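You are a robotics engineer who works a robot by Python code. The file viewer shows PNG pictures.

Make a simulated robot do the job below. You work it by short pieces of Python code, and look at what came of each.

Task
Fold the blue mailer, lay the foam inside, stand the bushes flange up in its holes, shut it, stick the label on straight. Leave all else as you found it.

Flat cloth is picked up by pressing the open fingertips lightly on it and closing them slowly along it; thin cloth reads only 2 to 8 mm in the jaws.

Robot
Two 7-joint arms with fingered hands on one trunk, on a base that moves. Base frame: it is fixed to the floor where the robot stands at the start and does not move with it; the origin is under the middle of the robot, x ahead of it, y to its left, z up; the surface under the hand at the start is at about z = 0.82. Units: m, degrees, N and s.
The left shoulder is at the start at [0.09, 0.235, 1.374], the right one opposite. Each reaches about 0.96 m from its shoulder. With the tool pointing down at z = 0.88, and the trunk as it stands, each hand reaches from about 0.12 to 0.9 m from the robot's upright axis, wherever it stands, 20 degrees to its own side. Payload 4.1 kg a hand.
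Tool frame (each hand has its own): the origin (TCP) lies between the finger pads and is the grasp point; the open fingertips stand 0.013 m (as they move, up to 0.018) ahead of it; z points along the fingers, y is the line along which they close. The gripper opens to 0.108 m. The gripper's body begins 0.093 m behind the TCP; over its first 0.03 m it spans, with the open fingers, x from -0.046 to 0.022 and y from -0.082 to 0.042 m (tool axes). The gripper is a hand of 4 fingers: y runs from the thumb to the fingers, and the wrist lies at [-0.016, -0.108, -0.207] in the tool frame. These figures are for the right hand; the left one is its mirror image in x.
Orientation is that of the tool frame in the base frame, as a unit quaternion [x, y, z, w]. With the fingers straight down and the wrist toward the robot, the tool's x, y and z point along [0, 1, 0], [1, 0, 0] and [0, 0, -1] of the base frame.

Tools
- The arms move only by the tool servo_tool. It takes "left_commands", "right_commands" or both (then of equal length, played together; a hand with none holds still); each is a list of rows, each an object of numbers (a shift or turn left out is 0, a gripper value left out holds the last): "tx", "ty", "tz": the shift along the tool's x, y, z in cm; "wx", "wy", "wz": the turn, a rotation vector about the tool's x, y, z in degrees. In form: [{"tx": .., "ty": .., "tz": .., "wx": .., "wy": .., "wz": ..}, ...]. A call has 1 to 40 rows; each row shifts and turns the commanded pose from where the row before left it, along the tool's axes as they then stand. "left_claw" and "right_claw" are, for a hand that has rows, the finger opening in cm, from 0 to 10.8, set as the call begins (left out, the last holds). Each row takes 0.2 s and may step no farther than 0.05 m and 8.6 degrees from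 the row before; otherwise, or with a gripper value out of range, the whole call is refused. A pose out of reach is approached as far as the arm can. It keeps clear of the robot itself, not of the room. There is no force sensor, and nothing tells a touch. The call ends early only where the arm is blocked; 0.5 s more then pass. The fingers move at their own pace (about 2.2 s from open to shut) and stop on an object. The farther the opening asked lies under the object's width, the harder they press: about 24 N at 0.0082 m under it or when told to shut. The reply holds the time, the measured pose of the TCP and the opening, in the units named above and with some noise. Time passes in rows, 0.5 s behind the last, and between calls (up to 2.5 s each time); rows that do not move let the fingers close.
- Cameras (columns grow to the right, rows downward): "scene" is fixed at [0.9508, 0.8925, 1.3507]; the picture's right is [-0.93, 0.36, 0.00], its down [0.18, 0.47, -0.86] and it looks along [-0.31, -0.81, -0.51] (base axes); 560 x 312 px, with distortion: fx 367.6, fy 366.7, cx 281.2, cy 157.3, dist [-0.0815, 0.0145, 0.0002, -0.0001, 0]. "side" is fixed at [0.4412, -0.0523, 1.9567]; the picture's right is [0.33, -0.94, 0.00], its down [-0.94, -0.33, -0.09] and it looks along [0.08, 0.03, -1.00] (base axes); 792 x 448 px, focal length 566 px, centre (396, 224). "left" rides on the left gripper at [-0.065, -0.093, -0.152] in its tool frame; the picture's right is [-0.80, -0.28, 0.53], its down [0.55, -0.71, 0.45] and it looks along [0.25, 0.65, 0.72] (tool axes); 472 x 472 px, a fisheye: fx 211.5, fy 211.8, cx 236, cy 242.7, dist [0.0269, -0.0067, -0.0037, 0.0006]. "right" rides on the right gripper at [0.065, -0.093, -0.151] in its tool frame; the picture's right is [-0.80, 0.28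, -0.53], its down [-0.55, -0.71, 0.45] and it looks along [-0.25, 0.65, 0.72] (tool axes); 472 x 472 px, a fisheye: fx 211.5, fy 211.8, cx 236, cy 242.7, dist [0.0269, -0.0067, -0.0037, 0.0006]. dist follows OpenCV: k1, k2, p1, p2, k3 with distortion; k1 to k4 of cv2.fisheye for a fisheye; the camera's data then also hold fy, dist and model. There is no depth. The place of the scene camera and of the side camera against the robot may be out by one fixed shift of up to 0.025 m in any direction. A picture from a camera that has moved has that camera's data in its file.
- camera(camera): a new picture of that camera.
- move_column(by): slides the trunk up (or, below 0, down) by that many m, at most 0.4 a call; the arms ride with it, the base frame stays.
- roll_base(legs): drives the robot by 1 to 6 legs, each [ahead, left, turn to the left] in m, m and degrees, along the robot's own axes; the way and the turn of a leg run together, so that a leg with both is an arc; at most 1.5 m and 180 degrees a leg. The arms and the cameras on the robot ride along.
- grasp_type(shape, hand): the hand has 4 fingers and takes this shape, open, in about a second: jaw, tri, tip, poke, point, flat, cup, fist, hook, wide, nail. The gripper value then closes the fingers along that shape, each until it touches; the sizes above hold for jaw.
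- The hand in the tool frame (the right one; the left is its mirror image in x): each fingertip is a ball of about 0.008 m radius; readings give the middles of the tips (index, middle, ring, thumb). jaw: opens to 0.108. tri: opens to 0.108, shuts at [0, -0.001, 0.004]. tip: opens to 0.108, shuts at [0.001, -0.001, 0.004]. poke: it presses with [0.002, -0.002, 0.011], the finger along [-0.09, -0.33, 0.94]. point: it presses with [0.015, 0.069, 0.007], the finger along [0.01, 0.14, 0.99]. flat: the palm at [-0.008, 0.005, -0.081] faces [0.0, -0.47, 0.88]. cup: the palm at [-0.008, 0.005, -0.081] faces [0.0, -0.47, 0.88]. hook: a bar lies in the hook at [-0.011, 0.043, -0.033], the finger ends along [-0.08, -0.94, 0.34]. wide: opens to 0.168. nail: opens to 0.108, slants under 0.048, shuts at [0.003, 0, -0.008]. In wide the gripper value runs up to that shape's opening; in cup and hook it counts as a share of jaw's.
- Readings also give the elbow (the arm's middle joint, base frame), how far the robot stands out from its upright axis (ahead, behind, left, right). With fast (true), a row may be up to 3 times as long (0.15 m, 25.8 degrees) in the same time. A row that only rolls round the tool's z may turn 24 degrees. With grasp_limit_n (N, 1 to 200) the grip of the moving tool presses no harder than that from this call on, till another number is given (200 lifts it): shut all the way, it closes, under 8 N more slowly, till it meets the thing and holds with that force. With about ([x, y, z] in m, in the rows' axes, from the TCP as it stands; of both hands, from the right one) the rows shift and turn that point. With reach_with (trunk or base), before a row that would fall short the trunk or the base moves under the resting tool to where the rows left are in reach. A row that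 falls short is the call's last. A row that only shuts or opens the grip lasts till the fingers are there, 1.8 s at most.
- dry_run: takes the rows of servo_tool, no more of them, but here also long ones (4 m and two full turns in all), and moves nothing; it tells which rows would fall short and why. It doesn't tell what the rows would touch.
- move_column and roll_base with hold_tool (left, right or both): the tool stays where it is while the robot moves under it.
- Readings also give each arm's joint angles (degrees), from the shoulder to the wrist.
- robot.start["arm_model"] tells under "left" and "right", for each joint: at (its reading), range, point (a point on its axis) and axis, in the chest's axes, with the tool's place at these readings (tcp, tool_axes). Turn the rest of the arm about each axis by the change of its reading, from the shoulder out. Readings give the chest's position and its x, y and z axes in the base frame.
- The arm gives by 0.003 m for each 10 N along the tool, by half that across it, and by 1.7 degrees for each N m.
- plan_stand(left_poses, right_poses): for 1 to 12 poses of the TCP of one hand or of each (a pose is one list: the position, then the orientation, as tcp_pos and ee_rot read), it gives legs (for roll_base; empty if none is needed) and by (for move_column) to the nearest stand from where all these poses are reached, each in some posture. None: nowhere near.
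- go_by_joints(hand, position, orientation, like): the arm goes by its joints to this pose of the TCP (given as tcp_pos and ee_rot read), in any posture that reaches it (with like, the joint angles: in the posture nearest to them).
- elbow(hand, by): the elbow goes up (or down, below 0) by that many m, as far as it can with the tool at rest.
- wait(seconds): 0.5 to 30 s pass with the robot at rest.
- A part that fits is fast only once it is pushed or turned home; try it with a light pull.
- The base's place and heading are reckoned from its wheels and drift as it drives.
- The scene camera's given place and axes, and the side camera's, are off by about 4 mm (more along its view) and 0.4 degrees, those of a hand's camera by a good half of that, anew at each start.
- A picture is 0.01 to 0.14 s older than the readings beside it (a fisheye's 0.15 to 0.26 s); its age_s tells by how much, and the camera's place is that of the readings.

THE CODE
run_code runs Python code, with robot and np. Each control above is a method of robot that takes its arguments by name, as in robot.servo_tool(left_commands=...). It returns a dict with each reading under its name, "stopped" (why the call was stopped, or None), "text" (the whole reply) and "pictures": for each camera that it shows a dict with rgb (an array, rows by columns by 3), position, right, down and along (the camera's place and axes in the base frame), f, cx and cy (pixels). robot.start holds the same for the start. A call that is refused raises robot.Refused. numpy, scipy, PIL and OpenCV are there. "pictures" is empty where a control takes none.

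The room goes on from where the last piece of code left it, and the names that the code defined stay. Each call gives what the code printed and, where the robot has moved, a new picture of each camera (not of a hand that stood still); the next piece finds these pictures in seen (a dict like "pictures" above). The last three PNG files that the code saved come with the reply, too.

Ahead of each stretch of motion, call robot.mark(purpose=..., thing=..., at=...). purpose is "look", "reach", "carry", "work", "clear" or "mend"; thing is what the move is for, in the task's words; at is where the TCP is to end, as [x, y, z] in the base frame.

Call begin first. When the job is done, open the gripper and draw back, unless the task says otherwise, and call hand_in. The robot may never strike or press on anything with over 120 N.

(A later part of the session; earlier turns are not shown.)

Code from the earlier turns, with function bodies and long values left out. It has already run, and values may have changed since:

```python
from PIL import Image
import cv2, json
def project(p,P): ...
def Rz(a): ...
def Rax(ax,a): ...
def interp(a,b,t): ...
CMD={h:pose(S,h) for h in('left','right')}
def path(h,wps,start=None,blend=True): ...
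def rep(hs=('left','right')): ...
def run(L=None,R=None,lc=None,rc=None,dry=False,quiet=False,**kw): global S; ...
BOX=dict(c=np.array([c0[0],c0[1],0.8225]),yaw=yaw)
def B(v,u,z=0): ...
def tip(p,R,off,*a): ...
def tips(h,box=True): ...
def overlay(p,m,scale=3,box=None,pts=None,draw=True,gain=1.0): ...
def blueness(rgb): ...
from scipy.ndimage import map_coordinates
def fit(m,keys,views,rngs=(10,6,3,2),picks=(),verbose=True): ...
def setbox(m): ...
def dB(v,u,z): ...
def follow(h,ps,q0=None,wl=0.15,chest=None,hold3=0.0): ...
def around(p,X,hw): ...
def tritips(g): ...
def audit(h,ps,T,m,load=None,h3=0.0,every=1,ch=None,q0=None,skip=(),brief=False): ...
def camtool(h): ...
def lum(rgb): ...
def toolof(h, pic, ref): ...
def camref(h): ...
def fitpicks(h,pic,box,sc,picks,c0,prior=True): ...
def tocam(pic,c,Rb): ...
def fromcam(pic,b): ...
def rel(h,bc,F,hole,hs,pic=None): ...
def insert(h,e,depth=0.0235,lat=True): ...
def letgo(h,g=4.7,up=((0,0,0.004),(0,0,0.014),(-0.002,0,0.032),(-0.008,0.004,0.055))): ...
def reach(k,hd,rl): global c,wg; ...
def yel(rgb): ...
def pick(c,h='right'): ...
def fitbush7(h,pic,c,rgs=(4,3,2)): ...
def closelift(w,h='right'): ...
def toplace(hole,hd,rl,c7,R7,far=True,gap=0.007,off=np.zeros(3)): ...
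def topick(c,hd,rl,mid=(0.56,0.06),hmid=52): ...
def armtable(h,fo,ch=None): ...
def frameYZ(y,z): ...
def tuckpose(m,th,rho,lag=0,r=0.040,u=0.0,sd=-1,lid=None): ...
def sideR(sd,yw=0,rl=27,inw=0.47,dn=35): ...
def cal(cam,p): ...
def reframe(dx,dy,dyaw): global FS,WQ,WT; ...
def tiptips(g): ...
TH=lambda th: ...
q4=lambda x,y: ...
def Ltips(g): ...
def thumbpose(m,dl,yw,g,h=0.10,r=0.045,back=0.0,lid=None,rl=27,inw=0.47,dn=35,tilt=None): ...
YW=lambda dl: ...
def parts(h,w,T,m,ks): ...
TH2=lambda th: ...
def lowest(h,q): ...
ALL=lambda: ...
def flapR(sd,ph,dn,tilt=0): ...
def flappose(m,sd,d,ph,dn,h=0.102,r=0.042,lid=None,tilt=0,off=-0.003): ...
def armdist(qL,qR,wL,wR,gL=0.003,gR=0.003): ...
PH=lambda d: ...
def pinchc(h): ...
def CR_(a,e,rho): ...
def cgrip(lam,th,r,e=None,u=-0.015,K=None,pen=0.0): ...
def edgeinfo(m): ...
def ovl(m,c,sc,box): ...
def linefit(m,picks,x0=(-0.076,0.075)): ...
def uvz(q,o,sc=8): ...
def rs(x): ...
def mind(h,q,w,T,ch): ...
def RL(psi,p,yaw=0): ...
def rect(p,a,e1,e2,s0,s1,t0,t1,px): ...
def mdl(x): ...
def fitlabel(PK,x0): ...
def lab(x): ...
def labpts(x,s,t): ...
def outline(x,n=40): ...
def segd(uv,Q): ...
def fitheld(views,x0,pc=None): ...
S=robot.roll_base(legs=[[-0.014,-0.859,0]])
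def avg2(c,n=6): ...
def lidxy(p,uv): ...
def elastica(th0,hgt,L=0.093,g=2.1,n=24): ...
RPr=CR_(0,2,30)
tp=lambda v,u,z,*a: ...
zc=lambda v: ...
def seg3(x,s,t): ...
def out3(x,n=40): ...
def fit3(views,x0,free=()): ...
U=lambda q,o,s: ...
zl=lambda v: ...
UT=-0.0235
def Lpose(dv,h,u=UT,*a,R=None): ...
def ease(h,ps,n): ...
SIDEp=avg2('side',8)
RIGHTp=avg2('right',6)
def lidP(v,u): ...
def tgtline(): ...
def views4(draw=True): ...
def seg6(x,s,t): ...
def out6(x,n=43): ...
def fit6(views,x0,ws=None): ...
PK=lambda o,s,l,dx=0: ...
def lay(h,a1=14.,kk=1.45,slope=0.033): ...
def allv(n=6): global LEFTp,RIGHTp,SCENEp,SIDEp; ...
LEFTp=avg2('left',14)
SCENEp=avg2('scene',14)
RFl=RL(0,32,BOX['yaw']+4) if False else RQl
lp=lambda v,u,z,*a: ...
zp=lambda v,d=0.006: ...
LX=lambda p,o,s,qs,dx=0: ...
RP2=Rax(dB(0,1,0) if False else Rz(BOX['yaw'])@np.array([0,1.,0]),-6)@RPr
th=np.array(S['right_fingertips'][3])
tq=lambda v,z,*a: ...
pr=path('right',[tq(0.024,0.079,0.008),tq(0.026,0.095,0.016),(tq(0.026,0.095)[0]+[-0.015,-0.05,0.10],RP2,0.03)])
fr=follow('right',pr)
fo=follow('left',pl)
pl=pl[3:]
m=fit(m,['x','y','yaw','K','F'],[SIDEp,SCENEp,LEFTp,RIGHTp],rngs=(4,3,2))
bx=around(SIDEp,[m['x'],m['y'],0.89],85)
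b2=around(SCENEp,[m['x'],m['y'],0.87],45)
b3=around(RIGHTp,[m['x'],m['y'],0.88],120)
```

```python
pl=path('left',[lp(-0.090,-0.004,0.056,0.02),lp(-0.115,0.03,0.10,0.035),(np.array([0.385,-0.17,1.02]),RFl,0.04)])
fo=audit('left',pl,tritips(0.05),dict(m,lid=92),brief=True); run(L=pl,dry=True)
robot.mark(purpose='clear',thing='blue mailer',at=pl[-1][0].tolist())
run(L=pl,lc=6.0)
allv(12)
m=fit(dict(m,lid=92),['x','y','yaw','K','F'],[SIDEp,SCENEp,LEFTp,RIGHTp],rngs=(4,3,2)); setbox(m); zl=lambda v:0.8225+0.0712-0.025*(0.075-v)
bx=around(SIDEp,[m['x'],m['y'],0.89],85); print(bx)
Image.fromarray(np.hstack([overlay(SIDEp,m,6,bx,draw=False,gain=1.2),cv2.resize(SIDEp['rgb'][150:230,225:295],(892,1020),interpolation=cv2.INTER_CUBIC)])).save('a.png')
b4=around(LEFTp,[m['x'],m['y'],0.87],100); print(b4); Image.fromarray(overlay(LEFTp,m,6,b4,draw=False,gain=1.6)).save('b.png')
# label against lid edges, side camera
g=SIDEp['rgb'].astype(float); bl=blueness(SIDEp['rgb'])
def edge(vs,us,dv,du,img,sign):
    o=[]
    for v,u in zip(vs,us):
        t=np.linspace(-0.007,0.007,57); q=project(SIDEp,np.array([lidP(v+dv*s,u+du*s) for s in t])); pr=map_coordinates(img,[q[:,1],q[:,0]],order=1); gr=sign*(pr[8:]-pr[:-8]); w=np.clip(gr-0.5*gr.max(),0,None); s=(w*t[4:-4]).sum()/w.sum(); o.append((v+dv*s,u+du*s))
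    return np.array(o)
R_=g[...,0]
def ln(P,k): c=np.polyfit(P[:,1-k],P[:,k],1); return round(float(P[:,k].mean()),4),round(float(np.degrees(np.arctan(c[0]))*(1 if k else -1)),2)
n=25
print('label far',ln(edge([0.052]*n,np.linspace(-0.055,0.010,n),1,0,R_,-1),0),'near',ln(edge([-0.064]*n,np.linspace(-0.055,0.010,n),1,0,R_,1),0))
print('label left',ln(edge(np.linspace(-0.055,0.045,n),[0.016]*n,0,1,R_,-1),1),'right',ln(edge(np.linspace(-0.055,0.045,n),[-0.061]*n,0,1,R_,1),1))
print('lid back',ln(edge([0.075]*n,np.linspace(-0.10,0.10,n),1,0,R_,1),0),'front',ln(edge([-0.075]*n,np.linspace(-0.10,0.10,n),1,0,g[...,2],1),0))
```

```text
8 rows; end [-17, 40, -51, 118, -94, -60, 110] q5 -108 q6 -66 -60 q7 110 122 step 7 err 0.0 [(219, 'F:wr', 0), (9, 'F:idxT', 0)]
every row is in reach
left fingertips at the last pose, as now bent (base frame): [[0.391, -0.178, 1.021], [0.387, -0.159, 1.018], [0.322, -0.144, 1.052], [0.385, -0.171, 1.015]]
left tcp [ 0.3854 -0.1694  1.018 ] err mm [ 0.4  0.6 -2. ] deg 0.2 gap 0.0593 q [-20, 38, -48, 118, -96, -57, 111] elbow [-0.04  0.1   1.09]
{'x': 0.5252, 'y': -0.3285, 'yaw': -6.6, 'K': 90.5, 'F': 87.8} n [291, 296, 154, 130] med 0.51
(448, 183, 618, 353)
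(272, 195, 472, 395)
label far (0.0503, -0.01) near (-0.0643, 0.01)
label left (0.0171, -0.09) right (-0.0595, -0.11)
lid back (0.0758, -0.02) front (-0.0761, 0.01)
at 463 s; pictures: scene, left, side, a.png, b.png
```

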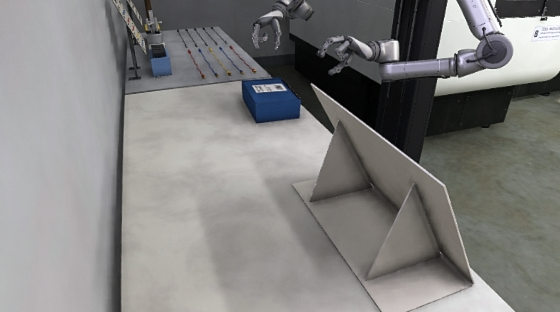

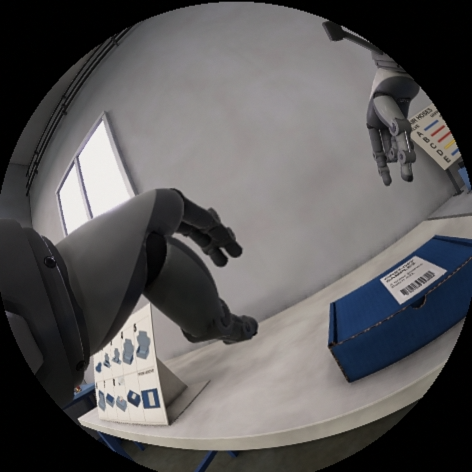

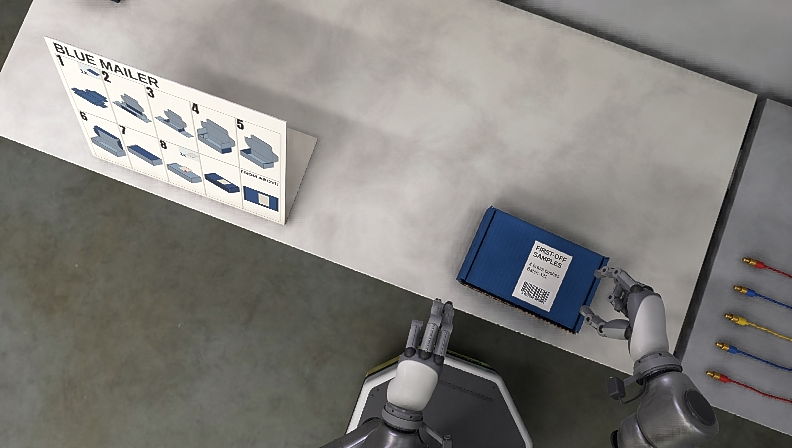

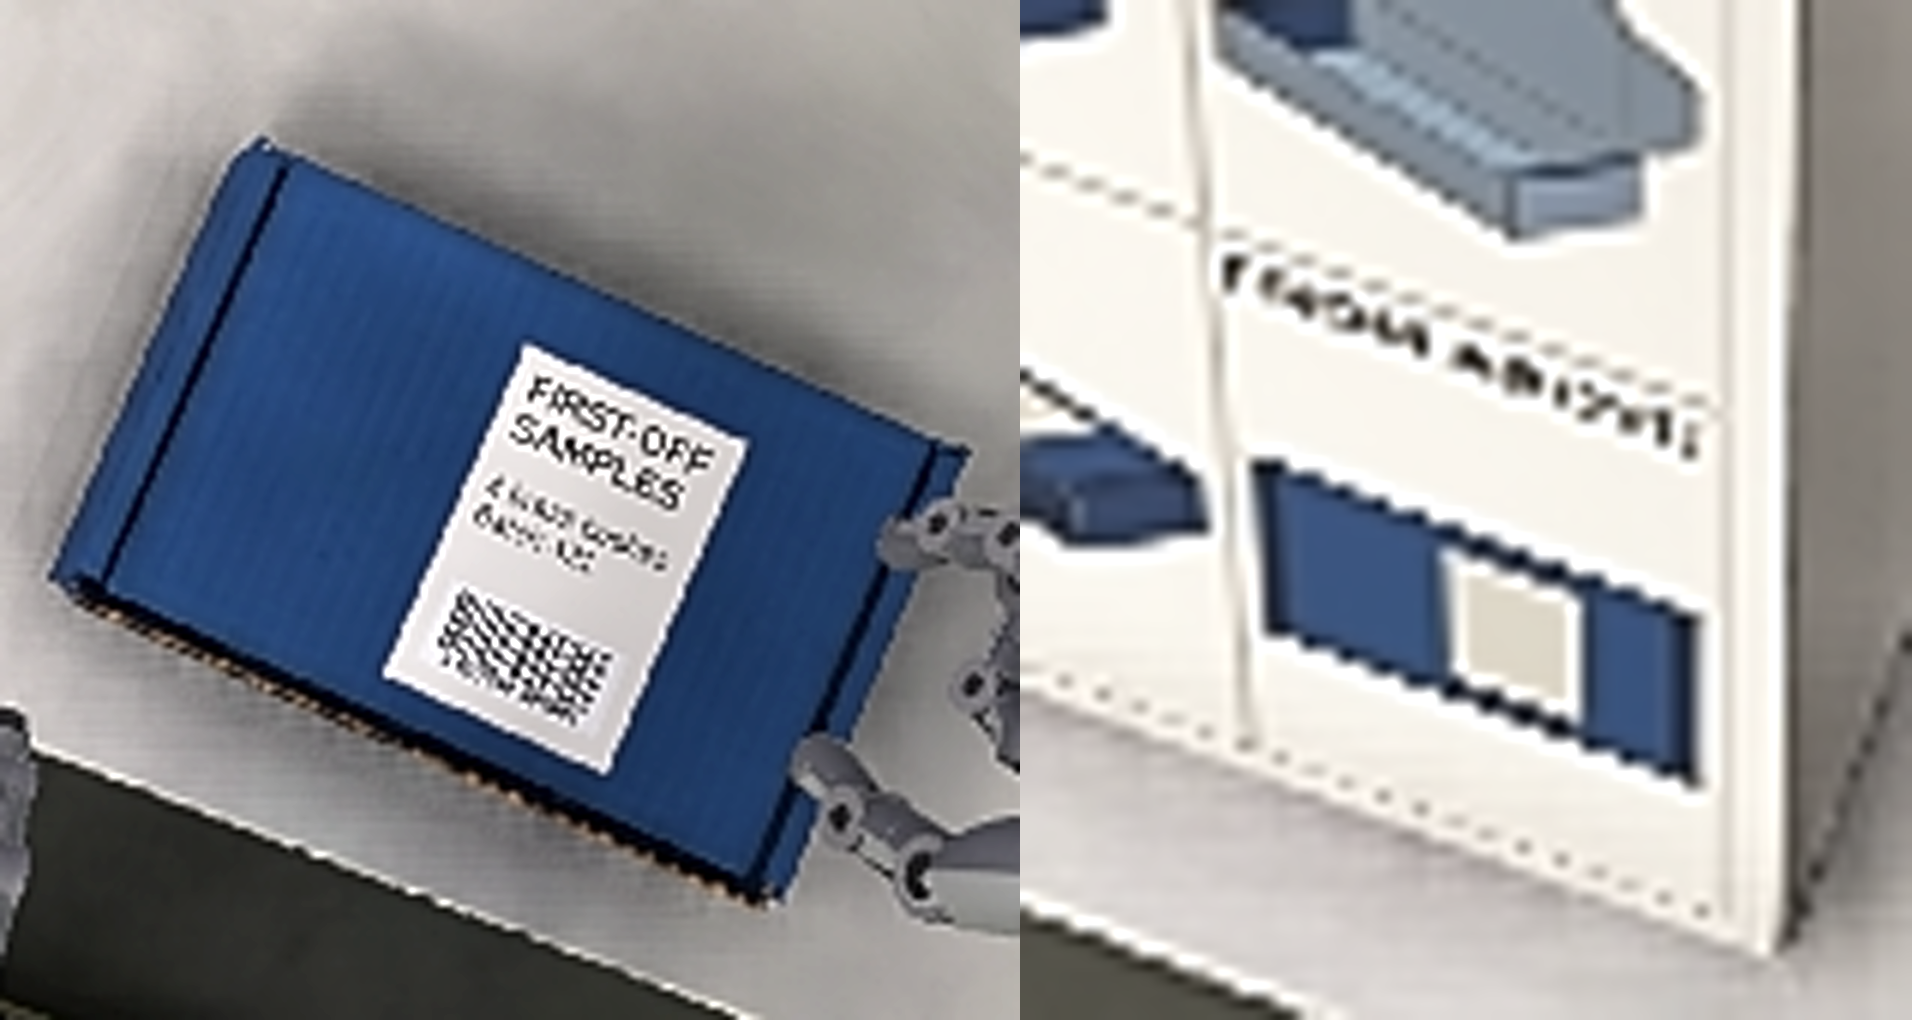

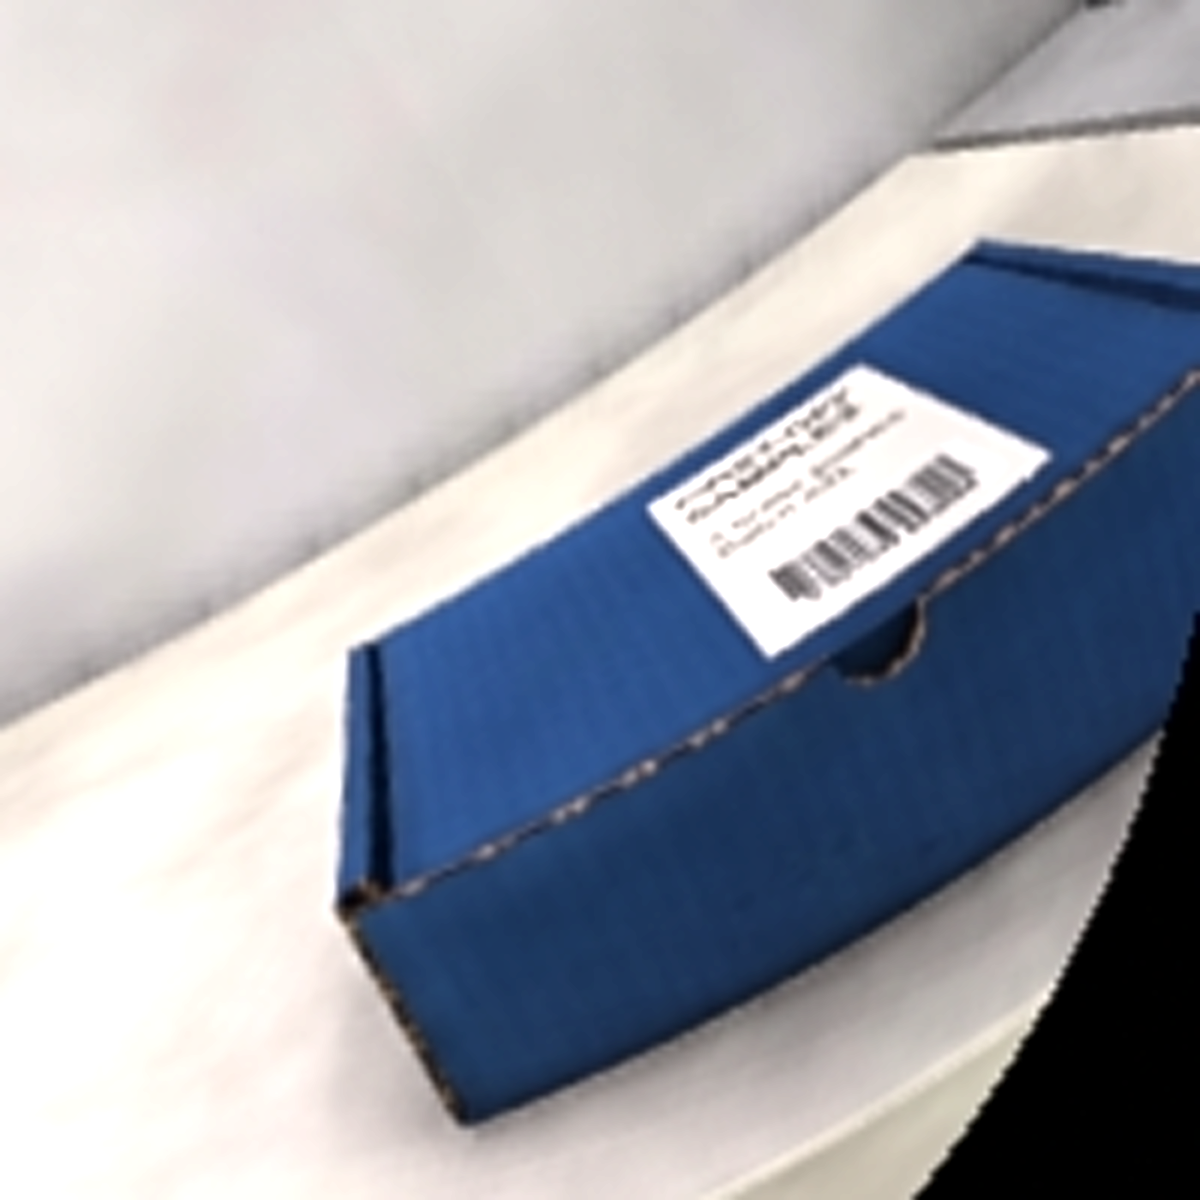

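```python
P0=robot.start['pictures']
Image.fromarray(np.vstack([cv2.resize(np.ascontiguousarray(P0['side']['rgb']),None,fx=1.6,fy=1.6),cv2.resize(SIDEp['rgb'],None,fx=1.6,fy=1.6)])).save('a.png')
Image.fromarray(np.vstack([cv2.resize(np.ascontiguousarray(P0['scene']['rgb']),None,fx=2.2,fy=2.2),cv2.resize(SCENEp['rgb'],None,fx=2.2,fy=2.2)])).save('b.png')
rep(('left','right'))
```

```text
left tcp [ 0.3854 -0.1694  1.018 ] err mm [ 0.4  0.6 -2. ] deg 0.2 gap 0.0593 q [-20, 38, -48, 118, -96, -57, 111] elbow [-0.04  0.1   1.09]
right tcp [ 0.5043 -0.4024  1.0232] err mm [-0.5  2.  -0.6] deg 0.1 gap 0.0512 q [25, 38, -62, 126, -3, -66, 94] elbow [ 0.21 -0.8   1.11]
at 463 s; pictures: a.png, b.png
```

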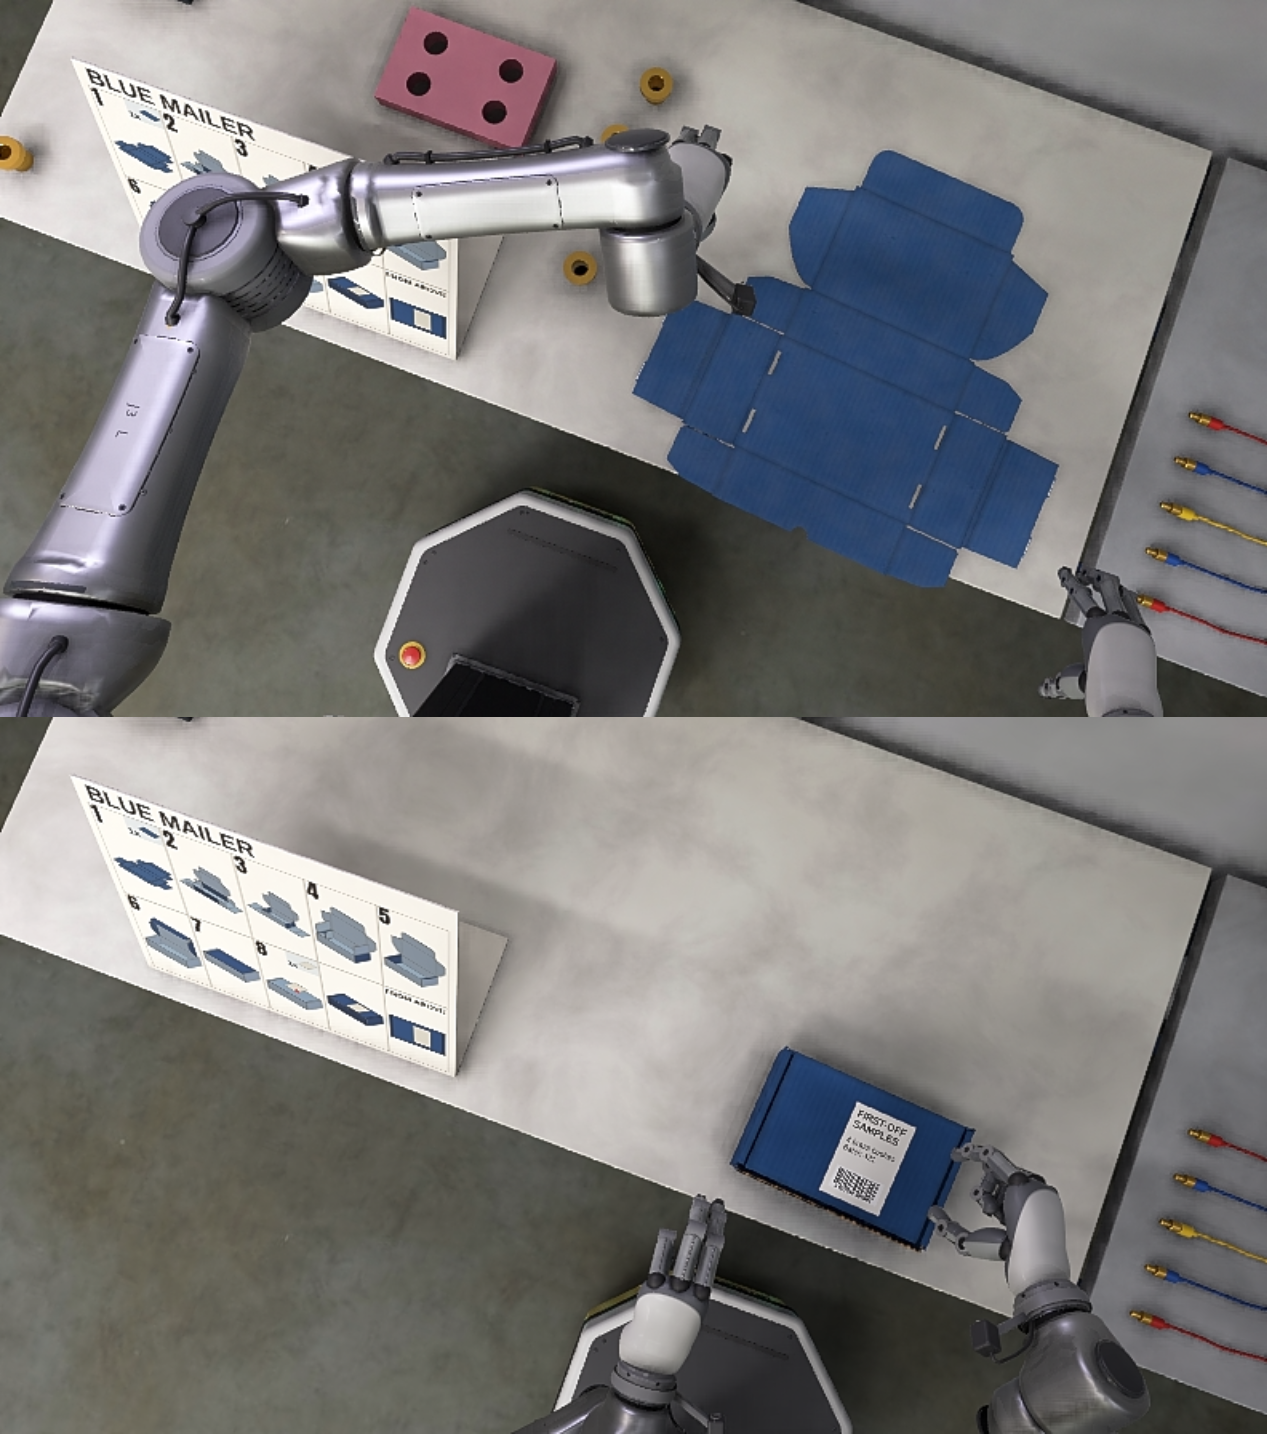

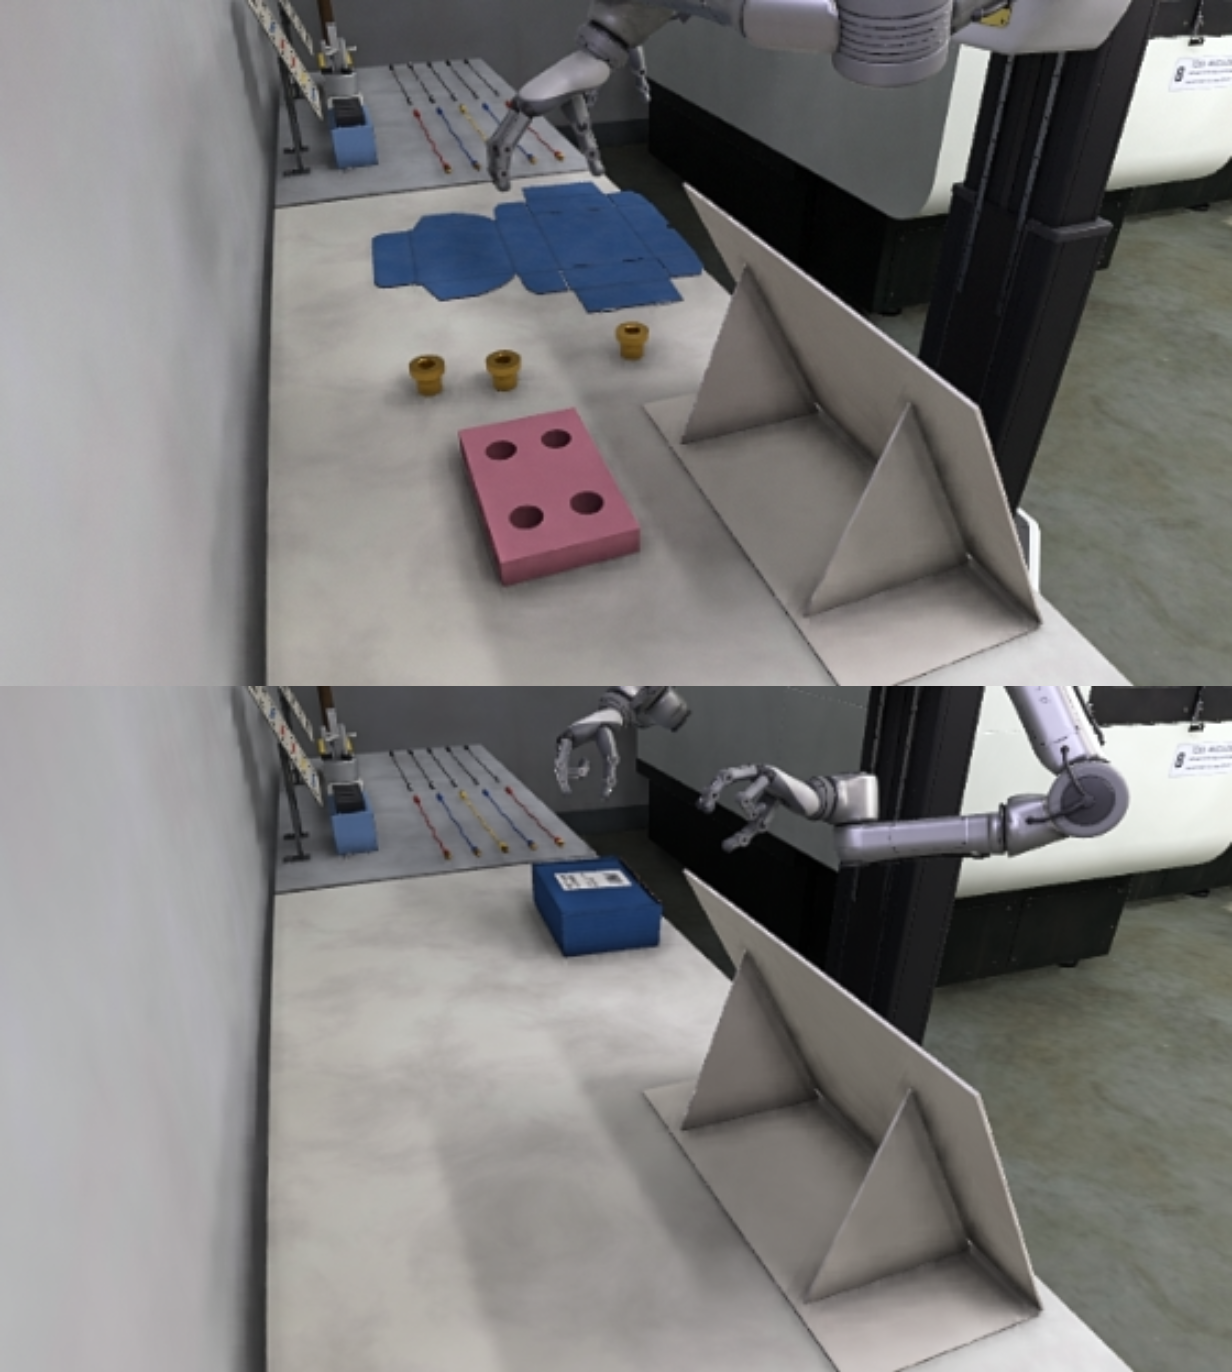

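Request:
hand_in()

```text
Handed in.
```

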